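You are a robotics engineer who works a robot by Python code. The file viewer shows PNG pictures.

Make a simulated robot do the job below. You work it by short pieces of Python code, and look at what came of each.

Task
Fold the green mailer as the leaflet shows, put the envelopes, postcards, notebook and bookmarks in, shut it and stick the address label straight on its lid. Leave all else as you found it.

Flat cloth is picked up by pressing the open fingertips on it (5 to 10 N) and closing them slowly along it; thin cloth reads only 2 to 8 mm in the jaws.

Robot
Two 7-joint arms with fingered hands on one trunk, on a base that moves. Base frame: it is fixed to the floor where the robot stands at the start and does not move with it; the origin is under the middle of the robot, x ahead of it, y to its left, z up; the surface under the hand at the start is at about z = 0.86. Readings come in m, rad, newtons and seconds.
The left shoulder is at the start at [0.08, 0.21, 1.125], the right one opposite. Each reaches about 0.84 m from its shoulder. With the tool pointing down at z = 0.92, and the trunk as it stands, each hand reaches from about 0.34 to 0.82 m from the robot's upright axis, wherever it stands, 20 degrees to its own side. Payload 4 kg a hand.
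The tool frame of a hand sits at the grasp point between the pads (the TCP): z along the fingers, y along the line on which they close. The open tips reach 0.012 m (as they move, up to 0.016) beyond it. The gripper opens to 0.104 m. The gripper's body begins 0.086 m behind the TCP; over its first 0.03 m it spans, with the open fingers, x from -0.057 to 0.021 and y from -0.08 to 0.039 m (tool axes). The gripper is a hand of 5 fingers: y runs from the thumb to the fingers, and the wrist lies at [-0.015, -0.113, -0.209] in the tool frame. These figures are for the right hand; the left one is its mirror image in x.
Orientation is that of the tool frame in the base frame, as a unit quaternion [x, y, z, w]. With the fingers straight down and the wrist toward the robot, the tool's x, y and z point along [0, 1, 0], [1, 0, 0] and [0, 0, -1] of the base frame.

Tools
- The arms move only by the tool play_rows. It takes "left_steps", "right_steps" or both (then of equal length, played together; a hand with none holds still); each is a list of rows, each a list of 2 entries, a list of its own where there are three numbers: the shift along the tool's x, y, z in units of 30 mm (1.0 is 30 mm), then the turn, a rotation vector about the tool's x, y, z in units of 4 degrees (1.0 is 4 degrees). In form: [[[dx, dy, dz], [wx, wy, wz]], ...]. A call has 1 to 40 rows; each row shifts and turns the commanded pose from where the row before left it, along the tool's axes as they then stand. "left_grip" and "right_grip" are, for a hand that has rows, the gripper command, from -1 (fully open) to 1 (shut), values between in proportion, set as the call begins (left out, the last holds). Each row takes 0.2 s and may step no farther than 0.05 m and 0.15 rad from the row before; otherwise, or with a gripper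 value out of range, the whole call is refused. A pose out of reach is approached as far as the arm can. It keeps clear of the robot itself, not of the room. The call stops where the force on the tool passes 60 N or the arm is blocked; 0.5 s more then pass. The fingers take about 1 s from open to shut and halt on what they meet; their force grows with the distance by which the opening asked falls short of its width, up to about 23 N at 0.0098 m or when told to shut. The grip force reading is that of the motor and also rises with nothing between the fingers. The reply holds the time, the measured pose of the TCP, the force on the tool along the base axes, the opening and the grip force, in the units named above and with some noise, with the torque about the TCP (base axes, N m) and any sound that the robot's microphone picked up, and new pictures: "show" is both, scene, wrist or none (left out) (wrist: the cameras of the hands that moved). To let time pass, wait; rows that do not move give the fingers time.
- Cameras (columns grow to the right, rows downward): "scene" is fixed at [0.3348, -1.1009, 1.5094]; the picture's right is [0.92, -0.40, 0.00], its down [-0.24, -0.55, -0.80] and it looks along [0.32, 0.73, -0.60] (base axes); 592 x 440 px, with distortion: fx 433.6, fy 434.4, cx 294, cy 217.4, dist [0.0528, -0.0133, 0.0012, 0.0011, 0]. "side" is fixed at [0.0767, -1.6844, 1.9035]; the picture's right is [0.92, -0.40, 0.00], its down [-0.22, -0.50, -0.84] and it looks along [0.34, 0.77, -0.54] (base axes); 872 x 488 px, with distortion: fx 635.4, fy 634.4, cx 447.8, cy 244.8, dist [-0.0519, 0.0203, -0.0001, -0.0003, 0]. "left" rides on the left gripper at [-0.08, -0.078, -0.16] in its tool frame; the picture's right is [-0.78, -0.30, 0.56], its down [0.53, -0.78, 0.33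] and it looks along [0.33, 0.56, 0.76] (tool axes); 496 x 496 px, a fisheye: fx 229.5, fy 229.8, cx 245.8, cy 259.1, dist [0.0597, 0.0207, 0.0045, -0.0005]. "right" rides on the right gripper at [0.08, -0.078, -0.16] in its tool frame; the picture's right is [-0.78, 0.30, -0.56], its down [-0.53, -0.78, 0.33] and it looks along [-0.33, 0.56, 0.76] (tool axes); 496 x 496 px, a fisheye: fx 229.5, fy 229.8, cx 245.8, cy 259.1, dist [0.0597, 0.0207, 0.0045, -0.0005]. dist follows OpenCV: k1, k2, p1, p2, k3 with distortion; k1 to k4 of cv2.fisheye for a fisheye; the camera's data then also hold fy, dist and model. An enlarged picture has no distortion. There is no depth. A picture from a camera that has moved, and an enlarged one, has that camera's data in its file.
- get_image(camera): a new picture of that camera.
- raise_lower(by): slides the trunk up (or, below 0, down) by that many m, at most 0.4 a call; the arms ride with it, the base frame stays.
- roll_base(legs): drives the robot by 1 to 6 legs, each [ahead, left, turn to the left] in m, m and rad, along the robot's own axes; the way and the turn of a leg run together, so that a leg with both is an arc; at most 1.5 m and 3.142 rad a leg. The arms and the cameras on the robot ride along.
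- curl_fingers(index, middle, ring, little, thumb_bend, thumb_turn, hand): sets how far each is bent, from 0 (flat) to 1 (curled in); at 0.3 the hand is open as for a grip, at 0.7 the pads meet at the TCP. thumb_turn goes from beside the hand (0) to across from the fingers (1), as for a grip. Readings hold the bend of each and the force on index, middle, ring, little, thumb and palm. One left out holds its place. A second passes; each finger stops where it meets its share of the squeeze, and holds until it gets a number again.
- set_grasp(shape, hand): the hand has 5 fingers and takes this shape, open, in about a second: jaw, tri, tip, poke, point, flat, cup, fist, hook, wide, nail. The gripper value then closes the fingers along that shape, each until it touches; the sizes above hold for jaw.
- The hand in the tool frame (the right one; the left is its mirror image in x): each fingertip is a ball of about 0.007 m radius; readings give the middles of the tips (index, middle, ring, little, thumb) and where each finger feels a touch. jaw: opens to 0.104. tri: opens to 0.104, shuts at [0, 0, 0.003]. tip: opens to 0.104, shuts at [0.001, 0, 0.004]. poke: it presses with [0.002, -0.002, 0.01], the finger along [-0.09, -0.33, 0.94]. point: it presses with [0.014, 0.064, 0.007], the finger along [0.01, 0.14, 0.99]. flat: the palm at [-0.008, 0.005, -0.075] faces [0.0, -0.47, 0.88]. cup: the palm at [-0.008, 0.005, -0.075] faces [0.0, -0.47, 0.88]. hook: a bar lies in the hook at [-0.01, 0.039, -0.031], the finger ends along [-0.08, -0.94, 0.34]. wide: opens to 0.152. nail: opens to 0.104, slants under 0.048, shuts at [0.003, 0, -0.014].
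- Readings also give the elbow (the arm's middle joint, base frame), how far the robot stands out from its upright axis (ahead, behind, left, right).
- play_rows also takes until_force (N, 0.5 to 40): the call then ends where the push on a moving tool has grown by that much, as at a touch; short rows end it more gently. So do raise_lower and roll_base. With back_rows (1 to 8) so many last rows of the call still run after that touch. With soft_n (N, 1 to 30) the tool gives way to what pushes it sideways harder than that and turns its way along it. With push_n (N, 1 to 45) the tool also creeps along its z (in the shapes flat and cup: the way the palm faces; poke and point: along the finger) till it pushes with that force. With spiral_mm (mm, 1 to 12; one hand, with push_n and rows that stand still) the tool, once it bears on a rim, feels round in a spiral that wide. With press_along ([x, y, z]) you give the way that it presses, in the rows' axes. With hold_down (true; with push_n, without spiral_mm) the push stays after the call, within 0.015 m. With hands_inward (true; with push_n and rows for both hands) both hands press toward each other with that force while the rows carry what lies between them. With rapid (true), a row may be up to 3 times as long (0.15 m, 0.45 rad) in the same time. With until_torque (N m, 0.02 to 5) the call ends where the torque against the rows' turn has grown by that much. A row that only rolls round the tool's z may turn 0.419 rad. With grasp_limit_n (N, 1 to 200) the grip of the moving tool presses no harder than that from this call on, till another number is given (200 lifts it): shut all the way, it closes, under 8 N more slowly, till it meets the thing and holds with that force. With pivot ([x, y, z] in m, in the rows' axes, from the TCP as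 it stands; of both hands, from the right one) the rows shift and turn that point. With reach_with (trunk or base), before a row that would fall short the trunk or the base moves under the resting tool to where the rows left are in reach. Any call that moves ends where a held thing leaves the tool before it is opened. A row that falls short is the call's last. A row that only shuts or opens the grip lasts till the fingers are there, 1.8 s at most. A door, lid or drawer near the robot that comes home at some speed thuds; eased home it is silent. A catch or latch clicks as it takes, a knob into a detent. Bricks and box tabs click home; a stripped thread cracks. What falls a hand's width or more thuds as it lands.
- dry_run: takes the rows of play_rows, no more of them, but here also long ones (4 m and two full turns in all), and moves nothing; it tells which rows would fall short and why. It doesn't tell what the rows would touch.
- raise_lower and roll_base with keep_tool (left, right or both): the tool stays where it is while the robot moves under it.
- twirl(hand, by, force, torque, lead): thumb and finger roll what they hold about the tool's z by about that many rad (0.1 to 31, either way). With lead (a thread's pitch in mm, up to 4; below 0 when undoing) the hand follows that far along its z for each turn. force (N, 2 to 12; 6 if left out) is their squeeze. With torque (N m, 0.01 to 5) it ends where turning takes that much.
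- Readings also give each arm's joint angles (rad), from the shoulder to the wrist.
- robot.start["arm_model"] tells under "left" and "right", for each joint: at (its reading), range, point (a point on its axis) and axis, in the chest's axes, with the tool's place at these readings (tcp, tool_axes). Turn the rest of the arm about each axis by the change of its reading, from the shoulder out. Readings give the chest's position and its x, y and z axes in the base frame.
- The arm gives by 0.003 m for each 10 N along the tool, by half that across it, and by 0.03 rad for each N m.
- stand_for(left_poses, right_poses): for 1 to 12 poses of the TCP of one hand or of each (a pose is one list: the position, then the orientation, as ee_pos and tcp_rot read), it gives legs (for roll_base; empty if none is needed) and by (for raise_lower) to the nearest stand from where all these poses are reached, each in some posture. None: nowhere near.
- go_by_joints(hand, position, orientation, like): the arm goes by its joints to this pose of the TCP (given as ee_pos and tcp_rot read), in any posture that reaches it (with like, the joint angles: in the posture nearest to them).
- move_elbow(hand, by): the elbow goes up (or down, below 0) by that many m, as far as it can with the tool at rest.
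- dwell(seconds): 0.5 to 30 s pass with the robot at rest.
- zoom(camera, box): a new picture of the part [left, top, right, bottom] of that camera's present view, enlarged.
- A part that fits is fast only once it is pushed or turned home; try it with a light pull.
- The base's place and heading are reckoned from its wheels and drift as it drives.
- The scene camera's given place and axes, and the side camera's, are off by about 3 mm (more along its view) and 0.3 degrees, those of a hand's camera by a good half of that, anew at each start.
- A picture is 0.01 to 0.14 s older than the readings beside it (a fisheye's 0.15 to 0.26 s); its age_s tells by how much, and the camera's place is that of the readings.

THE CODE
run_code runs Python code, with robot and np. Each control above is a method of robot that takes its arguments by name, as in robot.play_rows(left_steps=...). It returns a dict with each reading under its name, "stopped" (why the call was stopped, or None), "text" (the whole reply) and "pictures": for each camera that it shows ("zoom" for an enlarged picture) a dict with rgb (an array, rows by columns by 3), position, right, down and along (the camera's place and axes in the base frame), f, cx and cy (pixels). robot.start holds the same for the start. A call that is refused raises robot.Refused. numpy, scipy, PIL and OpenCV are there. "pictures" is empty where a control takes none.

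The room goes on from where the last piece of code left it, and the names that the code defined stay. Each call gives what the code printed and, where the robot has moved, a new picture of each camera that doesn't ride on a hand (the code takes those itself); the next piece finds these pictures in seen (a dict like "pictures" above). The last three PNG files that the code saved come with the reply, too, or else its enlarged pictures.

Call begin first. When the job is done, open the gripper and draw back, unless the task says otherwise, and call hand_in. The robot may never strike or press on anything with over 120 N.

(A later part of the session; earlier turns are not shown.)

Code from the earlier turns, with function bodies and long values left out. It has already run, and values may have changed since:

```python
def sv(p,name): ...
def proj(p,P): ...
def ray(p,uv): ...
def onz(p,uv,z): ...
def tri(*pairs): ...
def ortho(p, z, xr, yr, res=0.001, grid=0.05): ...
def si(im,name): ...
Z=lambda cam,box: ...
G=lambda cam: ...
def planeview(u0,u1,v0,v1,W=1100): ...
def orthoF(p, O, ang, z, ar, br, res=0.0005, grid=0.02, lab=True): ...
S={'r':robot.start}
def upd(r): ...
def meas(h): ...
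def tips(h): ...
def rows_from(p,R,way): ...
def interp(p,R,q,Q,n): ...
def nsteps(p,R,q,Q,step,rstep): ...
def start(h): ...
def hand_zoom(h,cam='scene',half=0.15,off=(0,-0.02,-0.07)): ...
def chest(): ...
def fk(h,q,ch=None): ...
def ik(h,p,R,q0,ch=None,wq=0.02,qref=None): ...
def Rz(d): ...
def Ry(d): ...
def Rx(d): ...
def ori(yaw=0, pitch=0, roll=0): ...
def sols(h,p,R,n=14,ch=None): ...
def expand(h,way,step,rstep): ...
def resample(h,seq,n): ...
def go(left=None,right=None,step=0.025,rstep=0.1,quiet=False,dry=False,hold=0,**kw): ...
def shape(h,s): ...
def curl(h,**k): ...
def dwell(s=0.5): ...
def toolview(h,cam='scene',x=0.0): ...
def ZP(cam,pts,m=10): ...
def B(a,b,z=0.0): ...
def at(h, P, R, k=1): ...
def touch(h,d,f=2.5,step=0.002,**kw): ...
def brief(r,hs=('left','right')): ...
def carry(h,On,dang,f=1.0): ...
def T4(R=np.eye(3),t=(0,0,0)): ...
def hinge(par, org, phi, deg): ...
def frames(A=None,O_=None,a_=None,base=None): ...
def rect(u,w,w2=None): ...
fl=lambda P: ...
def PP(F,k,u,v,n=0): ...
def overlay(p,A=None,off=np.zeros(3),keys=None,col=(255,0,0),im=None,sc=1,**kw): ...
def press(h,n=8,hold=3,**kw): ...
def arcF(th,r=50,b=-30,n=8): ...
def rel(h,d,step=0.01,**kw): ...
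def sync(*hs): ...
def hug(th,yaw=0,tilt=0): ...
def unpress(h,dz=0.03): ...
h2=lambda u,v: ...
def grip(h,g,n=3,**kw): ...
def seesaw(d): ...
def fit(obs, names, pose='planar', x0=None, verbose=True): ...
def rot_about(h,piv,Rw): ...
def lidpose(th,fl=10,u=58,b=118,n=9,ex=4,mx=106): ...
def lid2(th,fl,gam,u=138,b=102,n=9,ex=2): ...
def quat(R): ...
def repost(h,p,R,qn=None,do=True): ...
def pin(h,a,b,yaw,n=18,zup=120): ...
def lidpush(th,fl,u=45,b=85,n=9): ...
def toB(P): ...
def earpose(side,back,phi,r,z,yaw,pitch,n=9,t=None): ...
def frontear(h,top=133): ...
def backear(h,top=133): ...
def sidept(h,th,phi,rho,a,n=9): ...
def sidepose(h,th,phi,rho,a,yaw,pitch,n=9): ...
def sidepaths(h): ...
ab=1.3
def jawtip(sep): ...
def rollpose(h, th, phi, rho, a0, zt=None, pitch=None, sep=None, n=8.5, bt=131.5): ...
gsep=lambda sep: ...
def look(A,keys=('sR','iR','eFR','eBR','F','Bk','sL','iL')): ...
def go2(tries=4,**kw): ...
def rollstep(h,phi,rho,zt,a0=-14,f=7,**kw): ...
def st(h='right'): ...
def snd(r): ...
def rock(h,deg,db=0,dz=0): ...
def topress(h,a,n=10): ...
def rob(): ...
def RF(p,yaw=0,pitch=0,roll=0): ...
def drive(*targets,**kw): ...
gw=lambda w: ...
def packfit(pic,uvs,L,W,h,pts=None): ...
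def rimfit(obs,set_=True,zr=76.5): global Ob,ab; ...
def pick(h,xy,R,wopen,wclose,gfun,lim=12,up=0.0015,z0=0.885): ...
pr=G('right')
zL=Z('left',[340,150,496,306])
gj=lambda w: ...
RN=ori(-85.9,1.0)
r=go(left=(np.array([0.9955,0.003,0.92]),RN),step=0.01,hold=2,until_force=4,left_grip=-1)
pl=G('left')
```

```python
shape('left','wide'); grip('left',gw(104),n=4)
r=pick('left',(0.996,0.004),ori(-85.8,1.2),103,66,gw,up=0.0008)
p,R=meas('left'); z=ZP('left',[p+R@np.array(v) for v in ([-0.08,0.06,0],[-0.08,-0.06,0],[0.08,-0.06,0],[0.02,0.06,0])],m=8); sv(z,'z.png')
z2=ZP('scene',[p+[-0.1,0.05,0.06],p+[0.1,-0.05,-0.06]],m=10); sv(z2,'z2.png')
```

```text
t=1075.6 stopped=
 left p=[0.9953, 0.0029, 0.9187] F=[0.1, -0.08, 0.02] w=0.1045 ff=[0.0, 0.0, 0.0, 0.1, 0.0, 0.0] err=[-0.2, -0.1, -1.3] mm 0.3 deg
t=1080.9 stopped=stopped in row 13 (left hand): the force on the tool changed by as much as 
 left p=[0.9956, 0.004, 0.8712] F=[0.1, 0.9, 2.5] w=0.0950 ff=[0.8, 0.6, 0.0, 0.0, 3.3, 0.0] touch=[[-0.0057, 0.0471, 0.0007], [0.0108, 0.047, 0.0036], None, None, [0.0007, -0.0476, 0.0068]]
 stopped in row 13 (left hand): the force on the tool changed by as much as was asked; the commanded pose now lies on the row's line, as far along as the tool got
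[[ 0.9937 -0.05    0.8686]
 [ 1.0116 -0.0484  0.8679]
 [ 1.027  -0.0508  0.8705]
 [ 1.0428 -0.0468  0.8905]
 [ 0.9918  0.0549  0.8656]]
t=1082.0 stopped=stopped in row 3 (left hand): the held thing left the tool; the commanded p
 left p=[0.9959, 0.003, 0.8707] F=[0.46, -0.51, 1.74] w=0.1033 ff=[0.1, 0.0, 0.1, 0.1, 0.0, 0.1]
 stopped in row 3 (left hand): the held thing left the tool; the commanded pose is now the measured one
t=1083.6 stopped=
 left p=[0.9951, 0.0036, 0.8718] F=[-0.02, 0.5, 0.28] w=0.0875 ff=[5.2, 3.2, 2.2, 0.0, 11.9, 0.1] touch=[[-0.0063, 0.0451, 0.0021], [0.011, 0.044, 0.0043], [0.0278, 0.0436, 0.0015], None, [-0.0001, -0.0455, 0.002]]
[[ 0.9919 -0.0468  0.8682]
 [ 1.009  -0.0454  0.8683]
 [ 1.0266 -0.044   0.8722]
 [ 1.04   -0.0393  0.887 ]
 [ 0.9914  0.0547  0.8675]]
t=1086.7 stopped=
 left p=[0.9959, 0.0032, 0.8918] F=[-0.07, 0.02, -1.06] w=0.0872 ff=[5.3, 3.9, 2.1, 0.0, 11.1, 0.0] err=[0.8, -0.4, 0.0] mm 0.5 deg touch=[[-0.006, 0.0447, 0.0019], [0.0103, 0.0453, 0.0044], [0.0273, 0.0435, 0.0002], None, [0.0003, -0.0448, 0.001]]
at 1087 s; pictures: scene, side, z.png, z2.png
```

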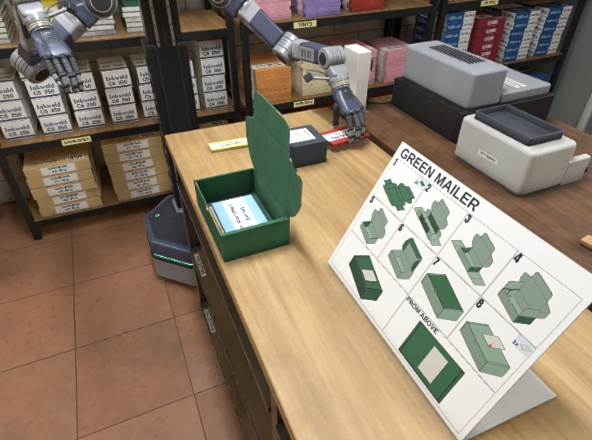

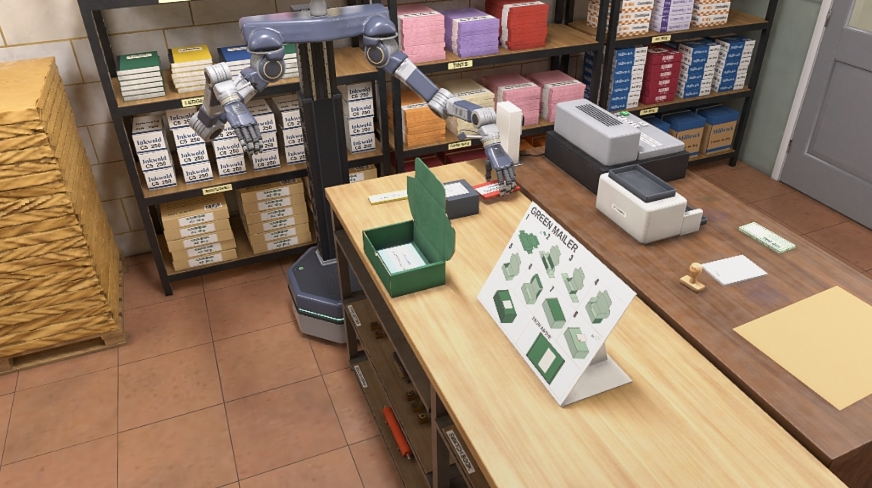

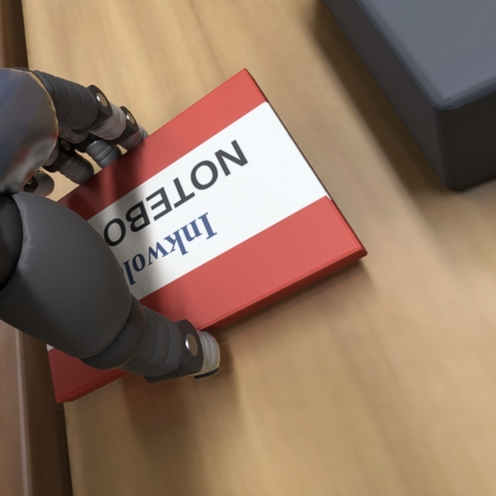

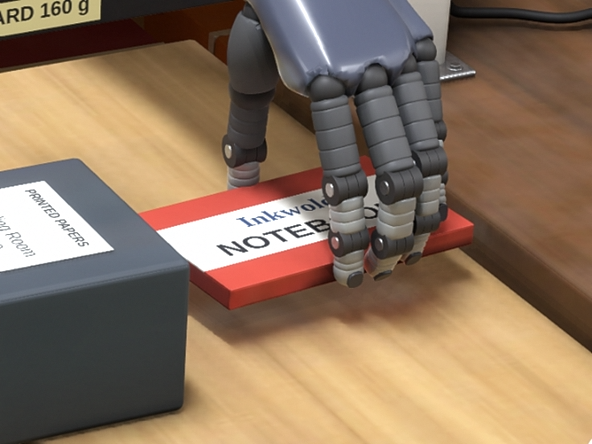

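```python
p,R=start('left')
r=go(left=[(np.array([0.99,0.01,1.0]),R),(np.array([0.85,0.14,1.0]),R),(np.array([0.66,0.17,0.98]),R)],step=0.012,hold=1)
def okgrip(): return S['r']['left_width']>0.08 and not S['r']['stopped']
if okgrip(): drive((0.25,0.63,-60),keep_tool='left')
if okgrip(): go(left=(np.array([0.60,0.14,0.98]),ori(-50,1.2)),step=0.012,rstep=0.06,quiet=True)
if okgrip(): drive((0.11,0.40,-35),keep_tool='left')
if okgrip(): go(left=(np.array([0.60,0.08,0.98]),ori(-32,1.2)),step=0.012,rstep=0.06,quiet=True)
if okgrip(): drive((0.06,0.02,0),(0.05,-0.22,0),keep_tool='left')
brief(S['r'],['left']); print(S['r']['left_joint angles'])
pl=G('left'); si(overlay(pl,None,sc=2,keys=['F','Bk','sL','sR','base']),'l.png')
```

```text
t=1096.7 stopped=
 left p=[0.66, 0.1694, 0.9816] F=[-0.2, -0.3, -1.6] w=0.0870 ff=[4.7, 3.5, 2.0, 0.1, 10.1, 0.1] err=[0.0, -0.6, 1.6] mm 0.4 deg touch=[[-0.0062, 0.0445, 0.0021], [0.0101, 0.0437, 0.0044], [0.0269, 0.0441, 0.0008], None, [-0.0007, -0.0453, 0.0009]]
drive [0.2524, 0.6322, -1.045] None []
drive [0.1097, 0.4011, -0.623] None []
drive [0.0651, 0.0233, -0.005] None []
drive [0.0489, -0.2161, -0.007] None []
t=1141.3 stopped=
 left p=[0.6012, 0.0831, 0.9804] F=[0.6, -0.3, -1.3] w=0.0888 ff=[5.0, 3.7, 1.5, 0.0, 10.0, 0.0] touch=[[-0.0057, 0.0449, 0.0022], [0.0105, 0.0447, 0.0038], [0.027, 0.0434, 0.0036], None, [0.0001, -0.0449, 0.0011]]
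[1.016, 0.958, -0.97, 1.489, 1.107, -1.384, -0.408]
at 1141 s; pictures: scene, side, l.png
```

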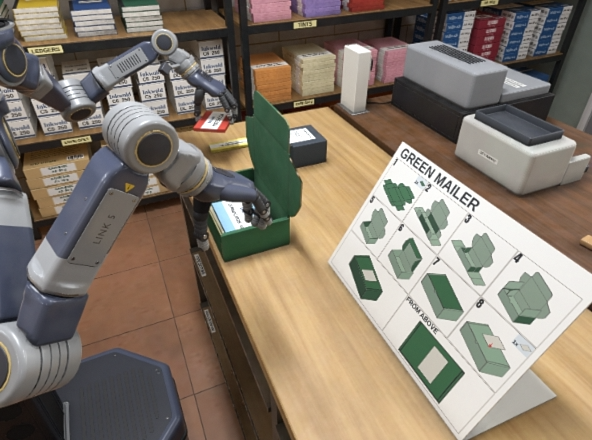

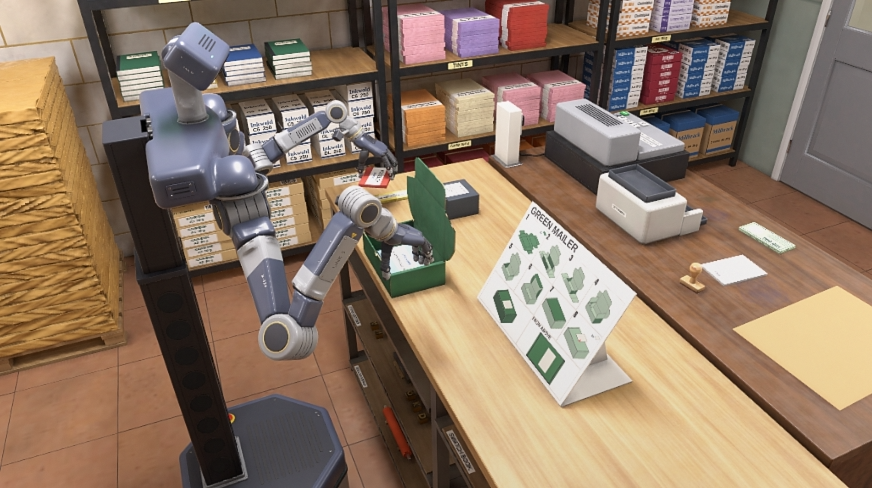

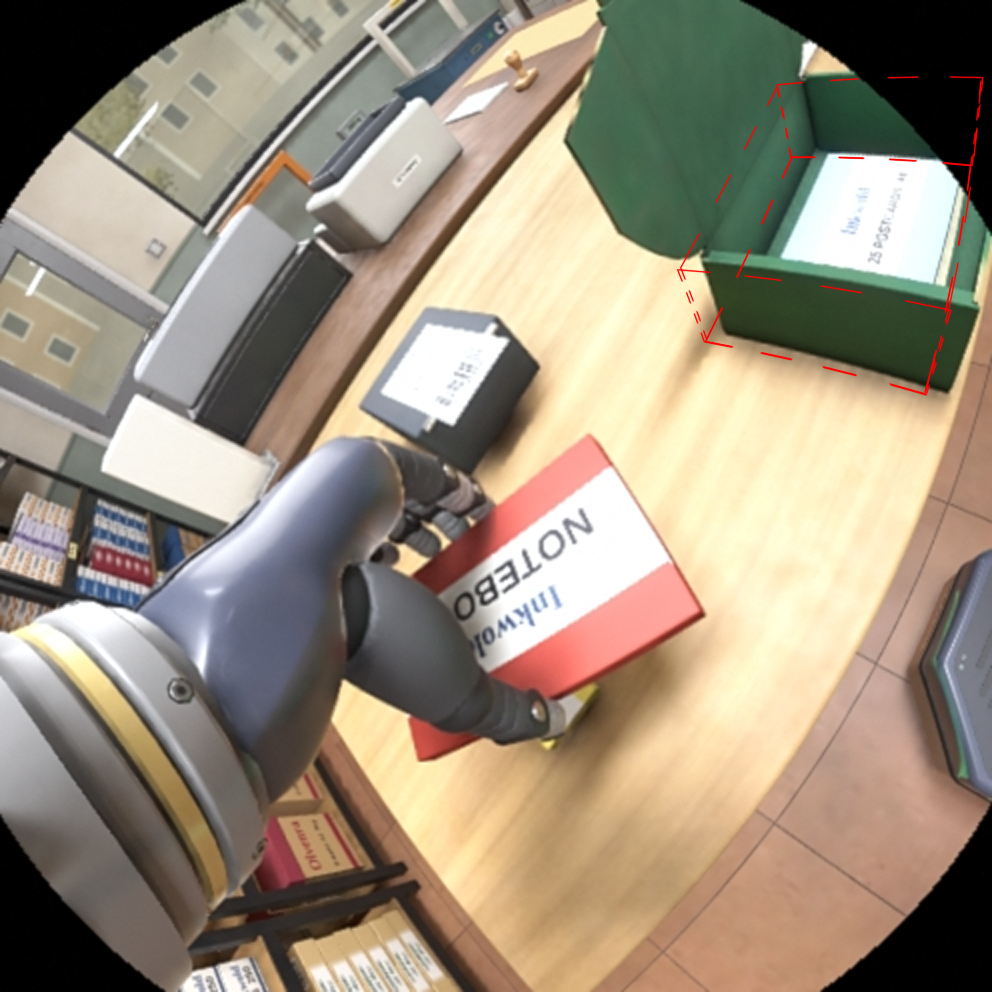

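```python
pr=G('right')
rimfit([(pl,2,{'BL':(703,262),'FL':(977,307),'fl':(947,391),'bl':(727,335)})])
si(overlay(pr,None,sc=2,keys=['F','Bk','sL','sR','base']),'r.png'); si(overlay(pl,None,sc=2,keys=['F','Bk','sL','sR','base']),'l.png')
```

```text
rim [ 544.  -274.6   -1.6] was [ 560.1 -266.3] -0.2 [-2.9 -3.7  2.6 -2.1  1.1  3.3 -2.7  0.8]
at 1141 s; pictures: r.png, l.png
```

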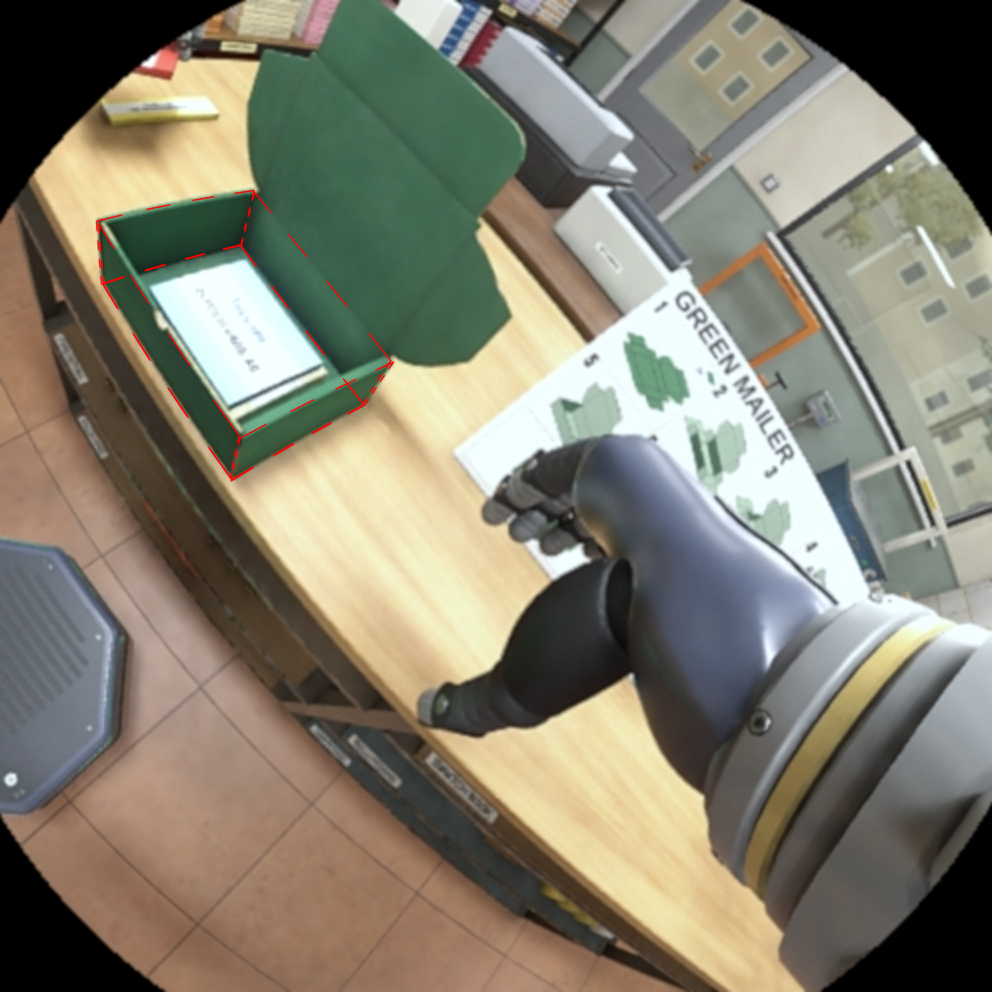

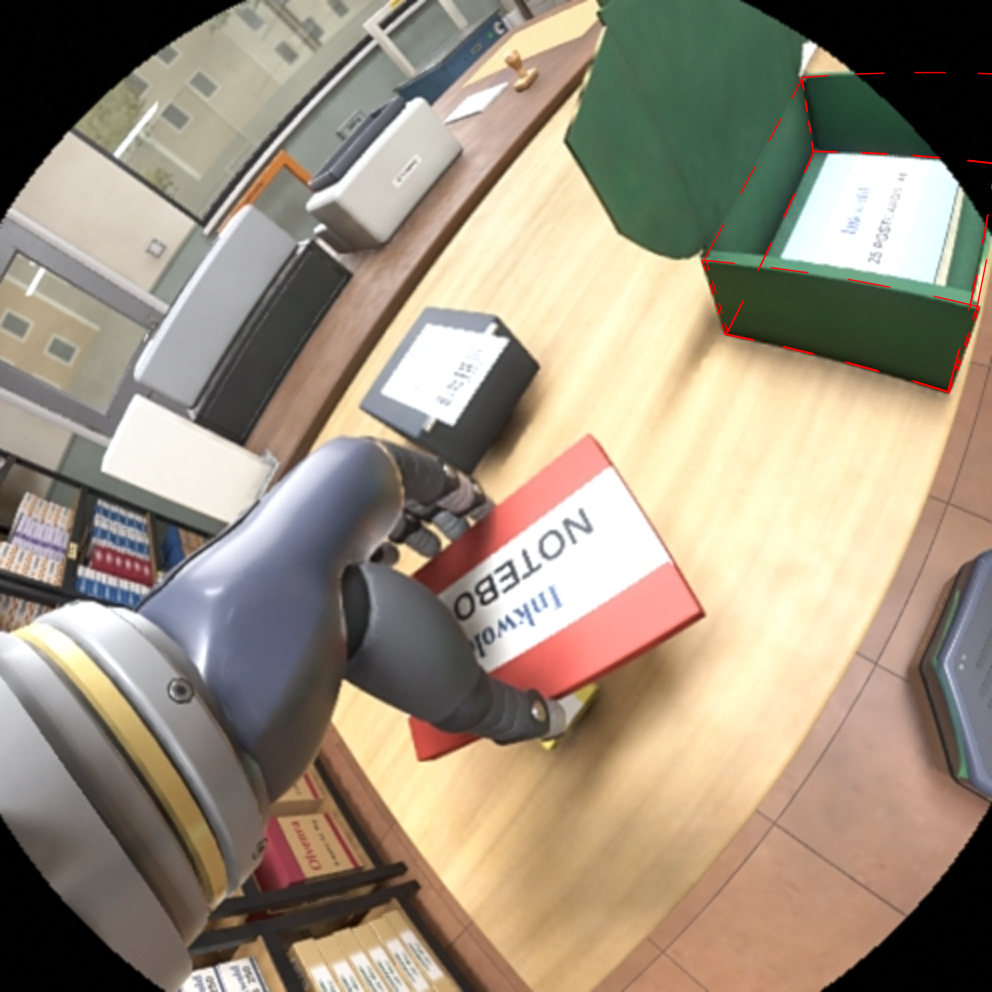

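```python
sync('left'); R=ori(ab,1.2)
r=go(left=[(B(-15,230,118),ori(-10,1.2)),(B(-12,110,115),R),(B(-6,0,110),R),(B(0,0,95),R)],step=0.012,rstep=0.06,hold=1)
if not r['stopped']:
    r=go(left=(B(0,0,50),R),step=0.004,until_force=3,quiet=True)
    r=go(left=(B(0,0,35),R),step=0.002,until_force=2.5,hold=1); print(toB(meas('left')[0]))
    if toB(meas('left')[0])[2]<46:
        r=grip('left',gw(100),n=4); sync('left')
        r=go(left=(B(0,0,58),R),step=0.003,until_force=3,hold=1,quiet=True)
        r=grip('left',gw(75),n=3,grasp_limit_n=200)
        r=go(left=[(B(-5,0,110),R),(B(-25,40,150),R)],step=0.008,until_force=3,hold=2)
pl=G('left'); si(overlay(pl,None,sc=2,keys=['F','Bk','sL','sR','base']),'l.png')
```

```text
t=1148.7 stopped=
 left p=[0.5432, -0.2736, 0.9556] F=[-0.5, -0.3, -0.9] w=0.0897 ff=[4.9, 4.2, 1.1, 0.0, 9.8, 0.1] err=[-0.8, 1.0, 0.6] mm 0.5 deg touch=[[-0.0058, 0.0451, 0.003], [0.0107, 0.0446, 0.0039], [0.0266, 0.0442, 0.0046], None, [0.0004, -0.0447, 0.001]]
t=1153.9 stopped=stopped in row 9 (left hand): the force on the tool changed by as much as w
 left p=[0.5446, -0.2745, 0.8986] F=[-0.2, -0.6, 0.5] w=0.0896 ff=[4.5, 3.9, 2.0, 0.1, 10.7, 0.0] touch=[[-0.0062, 0.0448, 0.0028], [0.0107, 0.0448, 0.0039], [0.027, 0.0446, 0.002], None, [-0.0005, -0.0454, 0.0014]]
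 stopped in row 9 (left hand): the force on the tool changed by as much as was asked; the commanded pose now lies on the row's line, as far along as the tool got
[ 0.6  0.1 38.6]
t=1155.7 stopped=
 left p=[0.5446, -0.2747, 0.8985] F=[0.1, 0.0, 0.21] w=0.1005 ff=[0.2, 0.0, 0.1, 0.0, 0.0, 0.1]
t=1159.0 stopped=
 left p=[0.5438, -0.2742, 0.9195] F=[0.03, -0.19, -0.12] w=0.0741 ff=[0.0, 0.0, 0.1, 0.0, 0.0, 0.1] err=[-0.2, 0.4, 1.5] mm 0.2 deg
t=1164.1 stopped=
 left p=[0.5198, -0.2351, 1.0092] F=[-0.35, -0.06, -0.07] w=0.0741 ff=[0.1, 0.0, 0.0, 0.0, 0.1, 0.0] err=[-0.3, -1.2, -0.8] mm 0.2 deg
at 1164 s; pictures: scene, side, l.png
```

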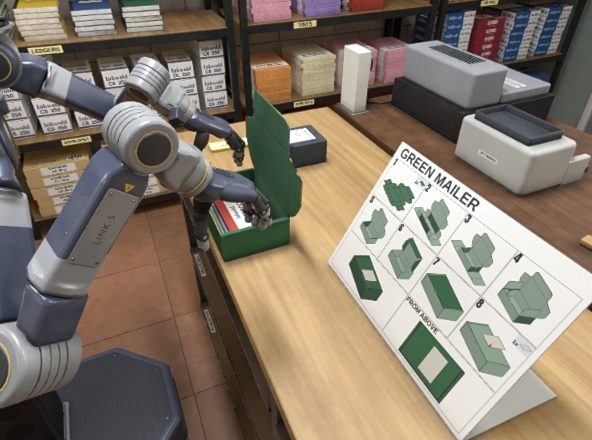

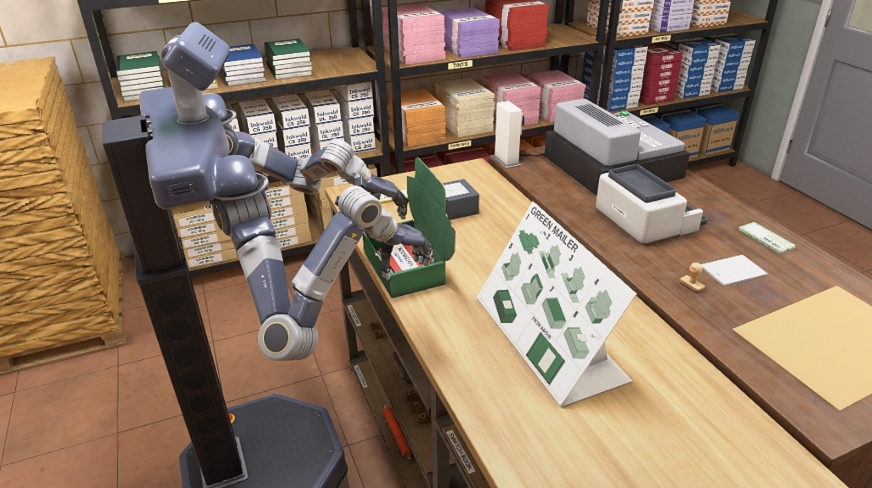

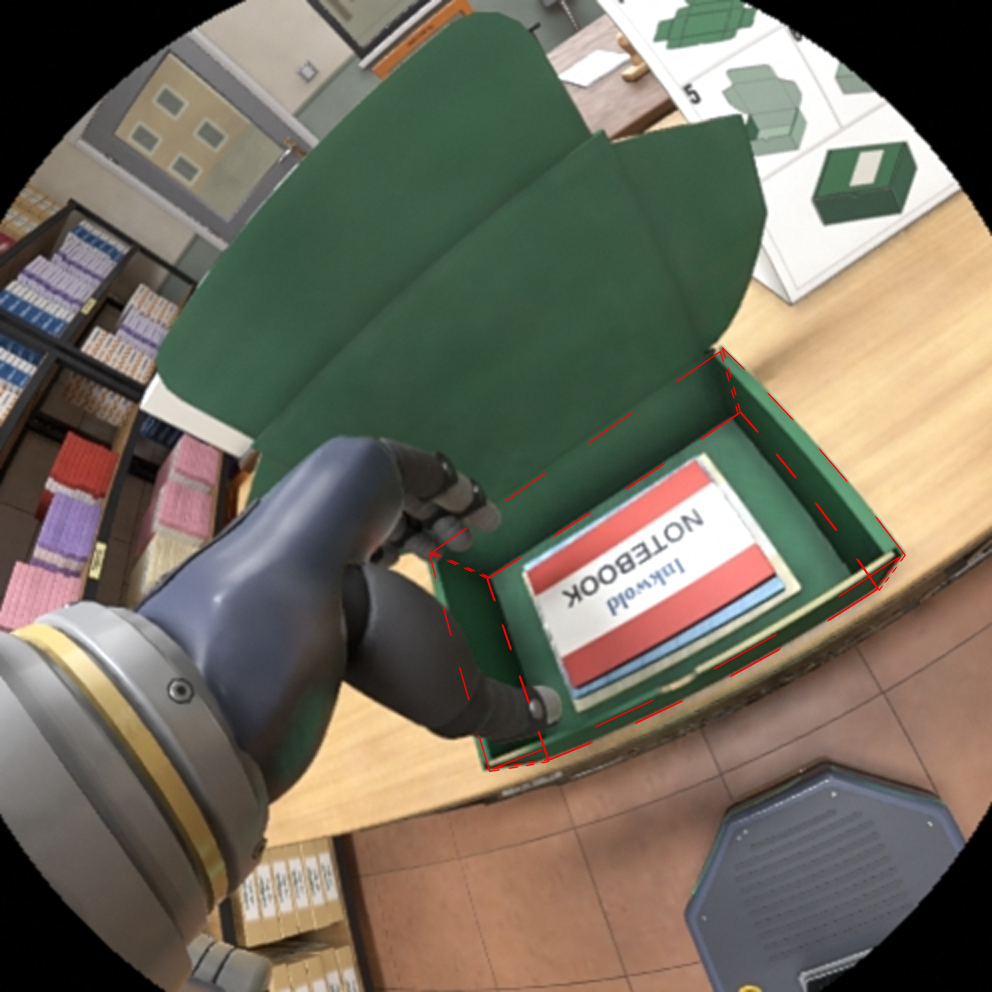

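```python
go(left=[(B(-30,220,160),ori(-20,1)),RF([0.50,0.22,1.03],-60,1)],quiet=True)
drive((0.10,-0.03,0))
RB=ori(-94.8,1.0)
go(left=[(np.array([0.66,0.129,0.96]),RB),(np.array([0.663,0.129,0.87]),RB)],dry=True)
r=go(left=(np.array([0.68,0.129,0.94]),RB),hold=2); print(r['left_joint angles'])
pl=G('left'); si(ortho(pl,0.871,(0.56,0.78),(0.04,0.22),res=0.0003,grid=0.02),'o.png')
z=ZP('left',[[0.58,0.10,0.86],[0.58,0.17,0.87],[0.66,0.17,0.87]],m=8); sv(z,'z.png')
```

```text
drive [0.1001, -0.0313, 0.0] None []
every row is in reach
left fingertips at the last pose, as now bent (base frame): [[0.652, 0.083, 0.867], [0.669, 0.082, 0.867], [0.686, 0.079, 0.871], [0.7, 0.077, 0.885], [0.666, 0.172, 0.866]]
t=1172.0 stopped=
 left p=[0.6787, 0.1274, 0.9402] F=[0.18, 0.51, 0.21] w=0.0741 ff=[0.1, 0.0, 0.0, 0.1, 0.0, 0.0] err=[-1.3, -1.6, 0.2] mm 0.1 deg
[0.445, 1.133, -0.904, 0.834, 1.459, -1.611, -1.415]
at 1172 s; pictures: scene, side, o.png, z.png
```

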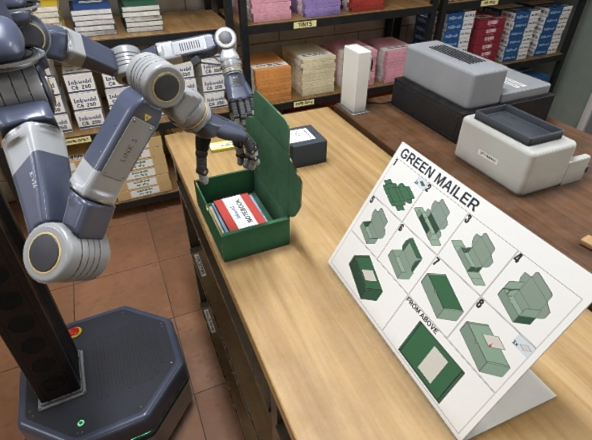

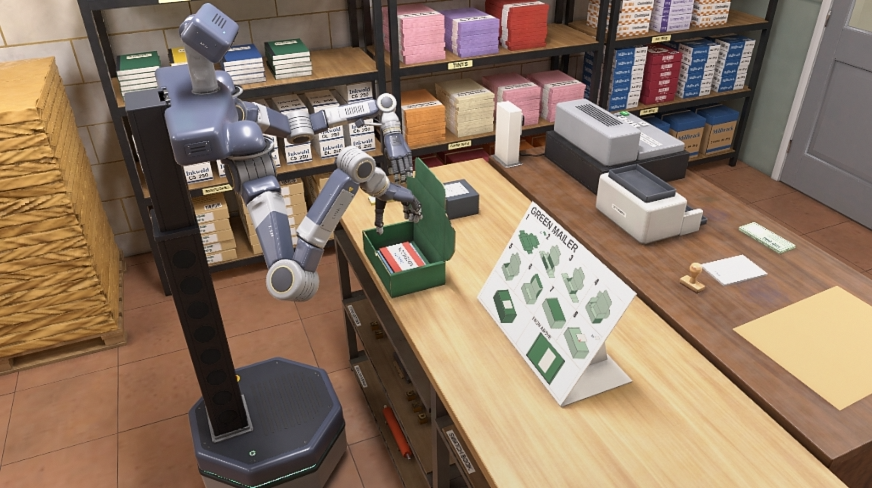

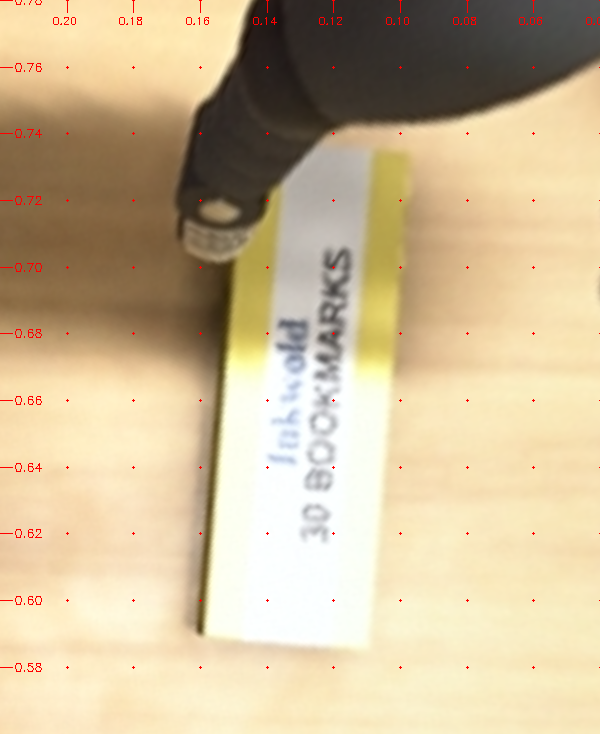

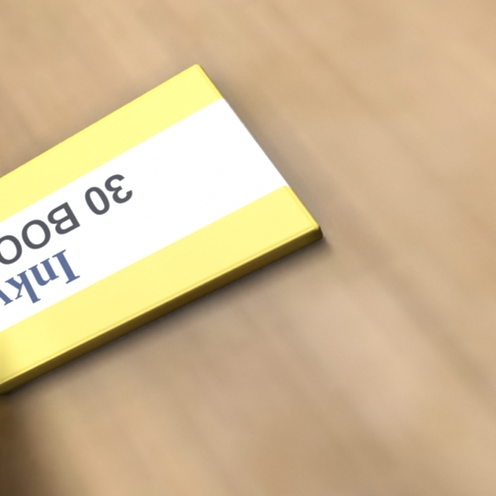

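```python
r=pick('left',(0.660,0.128),ori(-94.8,0.8),66,25,gw,up=0.0008)
p,R=meas('left'); z=ZP('left',[p+R@np.array(v) for v in ([-0.08,0.04,0],[-0.08,-0.04,0],[0.08,-0.04,0],[0.02,0.04,0])],m=8); sv(z,'z.png')
```

```text
t=1177.8 stopped=stopped in row 11 (left hand): the force on the tool changed by as much as 
 left p=[0.6583, 0.1253, 0.8725] F=[0.7, 0.8, -0.3] w=0.0661 ff=[0.0, 0.1, 0.0, 0.0, 0.0, 0.1]
 stopped in row 11 (left hand): the force on the tool changed by as much as was asked; the commanded pose now lies on the row's line, as far along as the tool got
[[0.6494 0.0853 0.8699]
 [0.6661 0.0849 0.8694]
 [0.682  0.0816 0.873 ]
 [0.6976 0.0798 0.8854]
 [0.6605 0.1663 0.869 ]]
t=1180.6 stopped=
 left p=[0.6605, 0.1285, 0.8724] F=[0.0, 0.0, -0.01] w=0.0433 ff=[6.9, 4.0, 1.2, 0.0, 12.1, 0.0] err=[0.5, 0.5, -0.9] mm 0.5 deg touch=[[-0.0061, 0.0247, 0.0041], [0.011, 0.0238, 0.0044], [0.0272, 0.0243, 0.0028], None, [-0.0011, -0.0244, 0.0024]]
[[0.6518 0.0999 0.8678]
 [0.6691 0.0983 0.8685]
 [0.685  0.0979 0.8728]
 [0.7009 0.0996 0.8842]
 [0.6616 0.1593 0.8692]]
t=1182.9 stopped=
 left p=[0.6617, 0.128, 0.8927] F=[0.11, 0.38, -0.4] w=0.0427 ff=[6.6, 3.9, 1.3, 0.0, 11.9, 0.0] err=[1.7, 0.0, -0.6] mm 0.5 deg touch=[[-0.0053, 0.0247, 0.0043], [0.0106, 0.0238, 0.0042], [0.0268, 0.024, 0.0014], None, [-0.0004, -0.0263, 0.0036]]
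at 1183 s; pictures: scene, side, z.png
```

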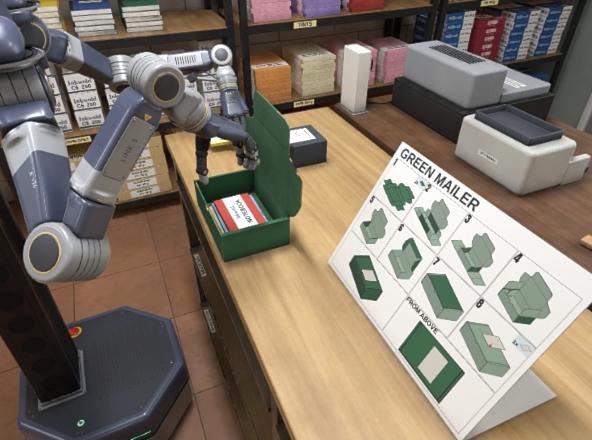

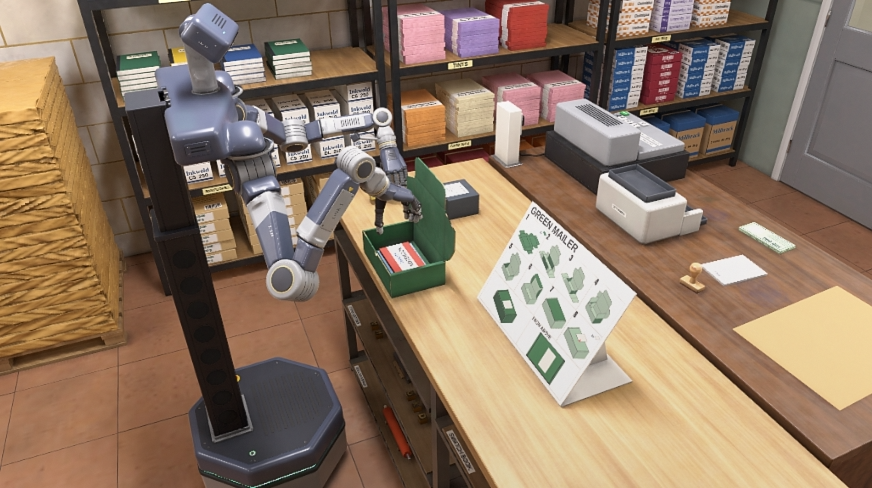

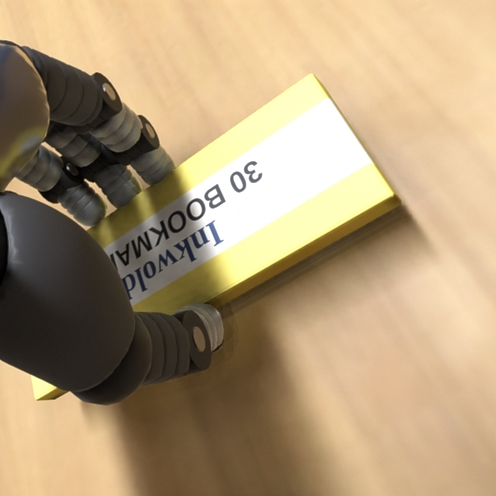

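```python
p,R=start('left')
r=go(left=[(p+[-0.01,0,0.08],R),(np.array([0.58,0.06,0.98]),ori(-35,0.8))],step=0.012,rstep=0.06,quiet=True)
drive((0.03,-0.26,-1.6),keep_tool='left')
pl=G('left'); pr=G('right')
si(overlay(pr,None,sc=2,keys=['F','Bk','sL','sR','base']),'r.png'); si(overlay(pl,None,sc=2,keys=['F','Bk','sL','sR','base']),'l.png')
```

```text
drive [0.0296, -0.2594, -0.031] None []
at 1194 s; pictures: scene, side, r.png, l.png
```

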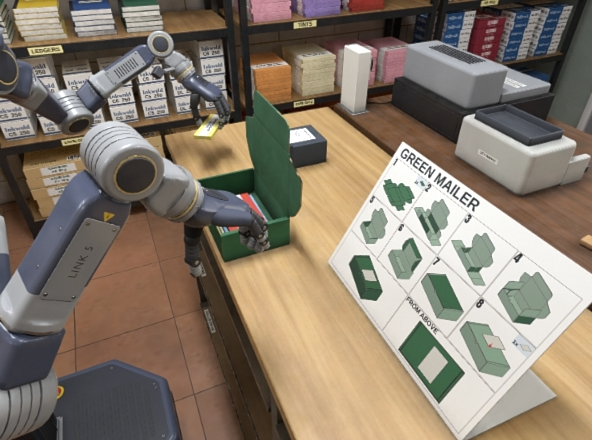

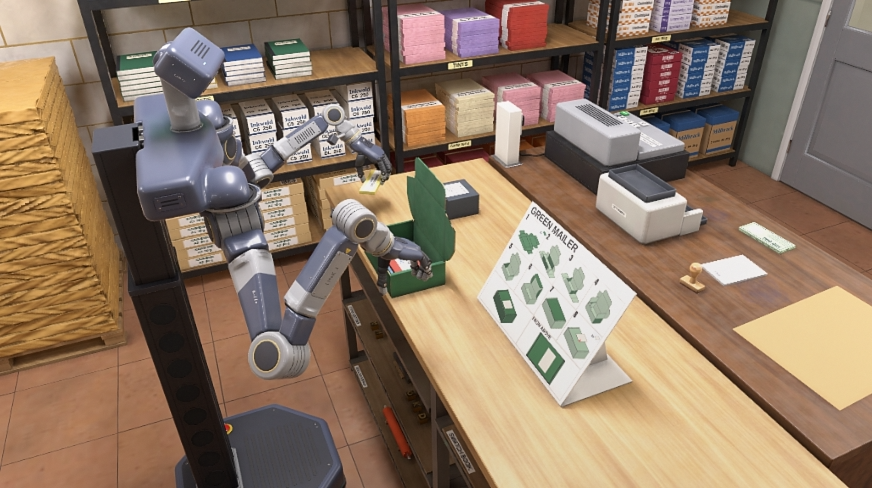

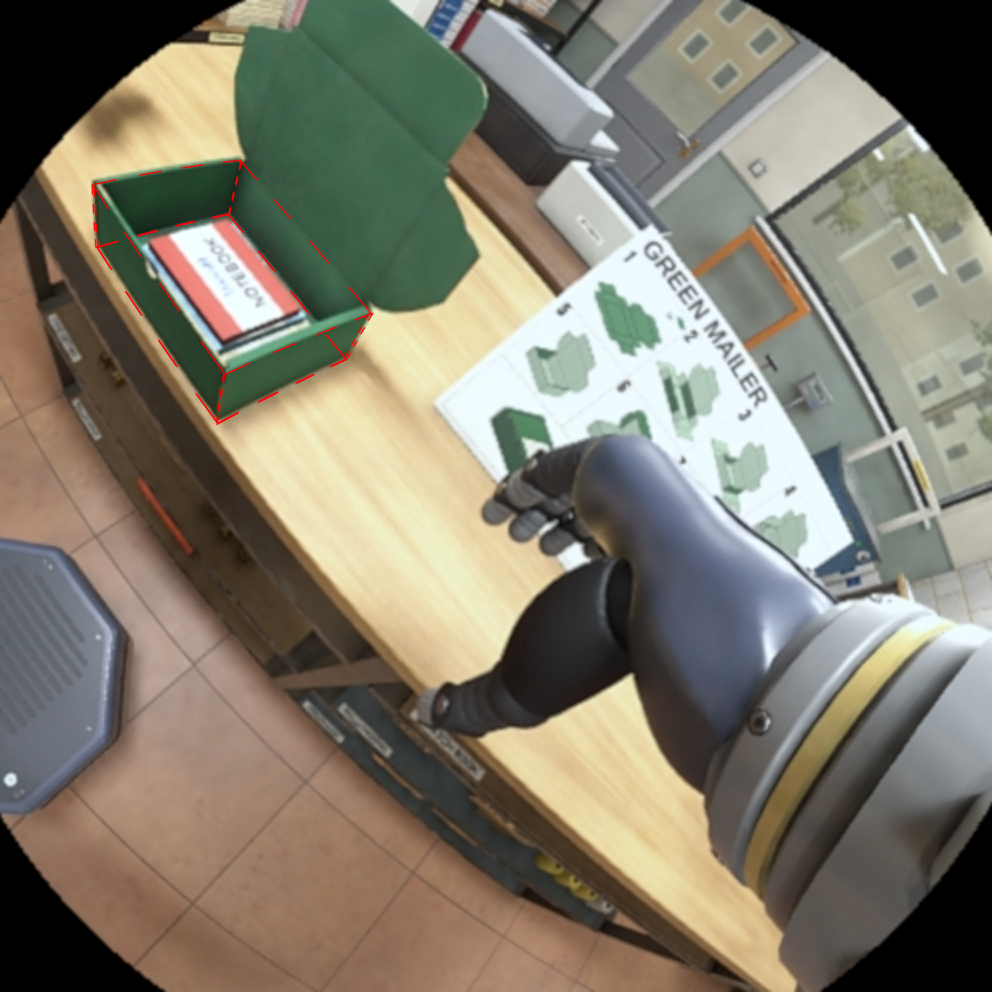

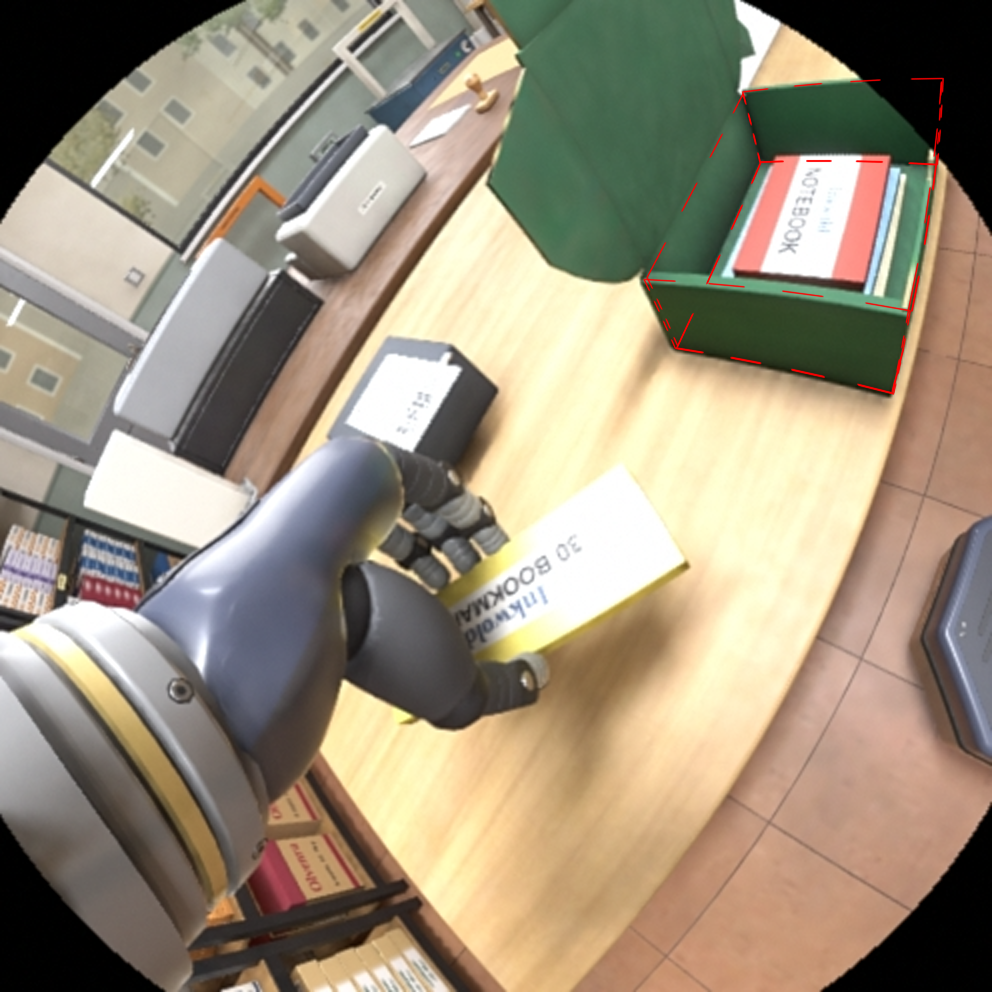

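```python
sync('left'); R=ori(ab,0.8)
r=go(left=[(B(-15,230,118),ori(-10,0.8)),(B(-10,110,115),R),(B(-4,-2,110),R),(B(0,-2,95),R)],step=0.012,rstep=0.06,hold=1)
if not r['stopped']:
    r=go(left=(B(0,-2,62),R),step=0.004,until_force=3,quiet=True)
    r=go(left=(B(0,-2,46),R),step=0.002,until_force=2.5,hold=1); print(toB(meas('left')[0]))
    if toB(meas('left')[0])[2]<57:
        r=grip('left',gw(62),n=4,grasp_limit_n=200); sync('left')
        r=go(left=[(B(0,-2,75),R),(B(-5,0,110),R),(B(-25,40,150),R)],step=0.008,until_force=3,hold=2)
pl=G('left'); si(overlay(pl,None,sc=2,keys=['F','Bk','sL','sR','base','L','T','dL','dR']),'l.png')
zz=Z('left',[335,150,385,200]); sv(zz,'z.png')
```

```text
t=1201.3 stopped=
 left p=[0.5431, -0.2788, 0.9532] F=[0.0, 1.0, -0.9] w=0.0433 ff=[5.5, 4.6, 1.3, 0.0, 11.5, 0.0] err=[-0.9, -2.2, -1.8] mm 0.5 deg touch=[[-0.0061, 0.0241, 0.0049], [0.0116, 0.0243, 0.004], [0.0258, 0.0239, 0.0027], None, [-0.0003, -0.0257, 0.0037]]
t=1205.6 stopped=stopped in row 8 (left hand): the force on the tool changed by as much as w
 left p=[0.5439, -0.2786, 0.9099] F=[-1.3, 0.0, -0.8] w=0.0435 ff=[5.7, 4.5, 1.4, 0.0, 11.5, 0.1] touch=[[-0.0055, 0.0256, 0.0027], [0.0112, 0.0237, 0.0036], [0.0271, 0.0224, 0.002], None, [-0.0006, -0.0257, 0.002]]
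 stopped in row 8 (left hand): the force on the tool changed by as much as was asked; the commanded pose now lies on the row's line, as far along as the tool got
[ 0.  -4.  49.9]
t=1207.4 stopped=
 left p=[0.544, -0.2782, 0.9105] F=[0.1, -0.12, 0.27] w=0.0630 ff=[0.0, 0.0, 0.0, 0.1, 0.0, 0.0]
t=1212.8 stopped=
 left p=[0.52, -0.2325, 1.0099] F=[0.02, 0.34, 0.07] w=0.0628 ff=[0.1, 0.1, 0.0, 0.1, 0.1, 0.0] err=[-0.1, 1.4, -0.1] mm 0.3 deg
at 1213 s; pictures: scene, side, l.png, z.png
```

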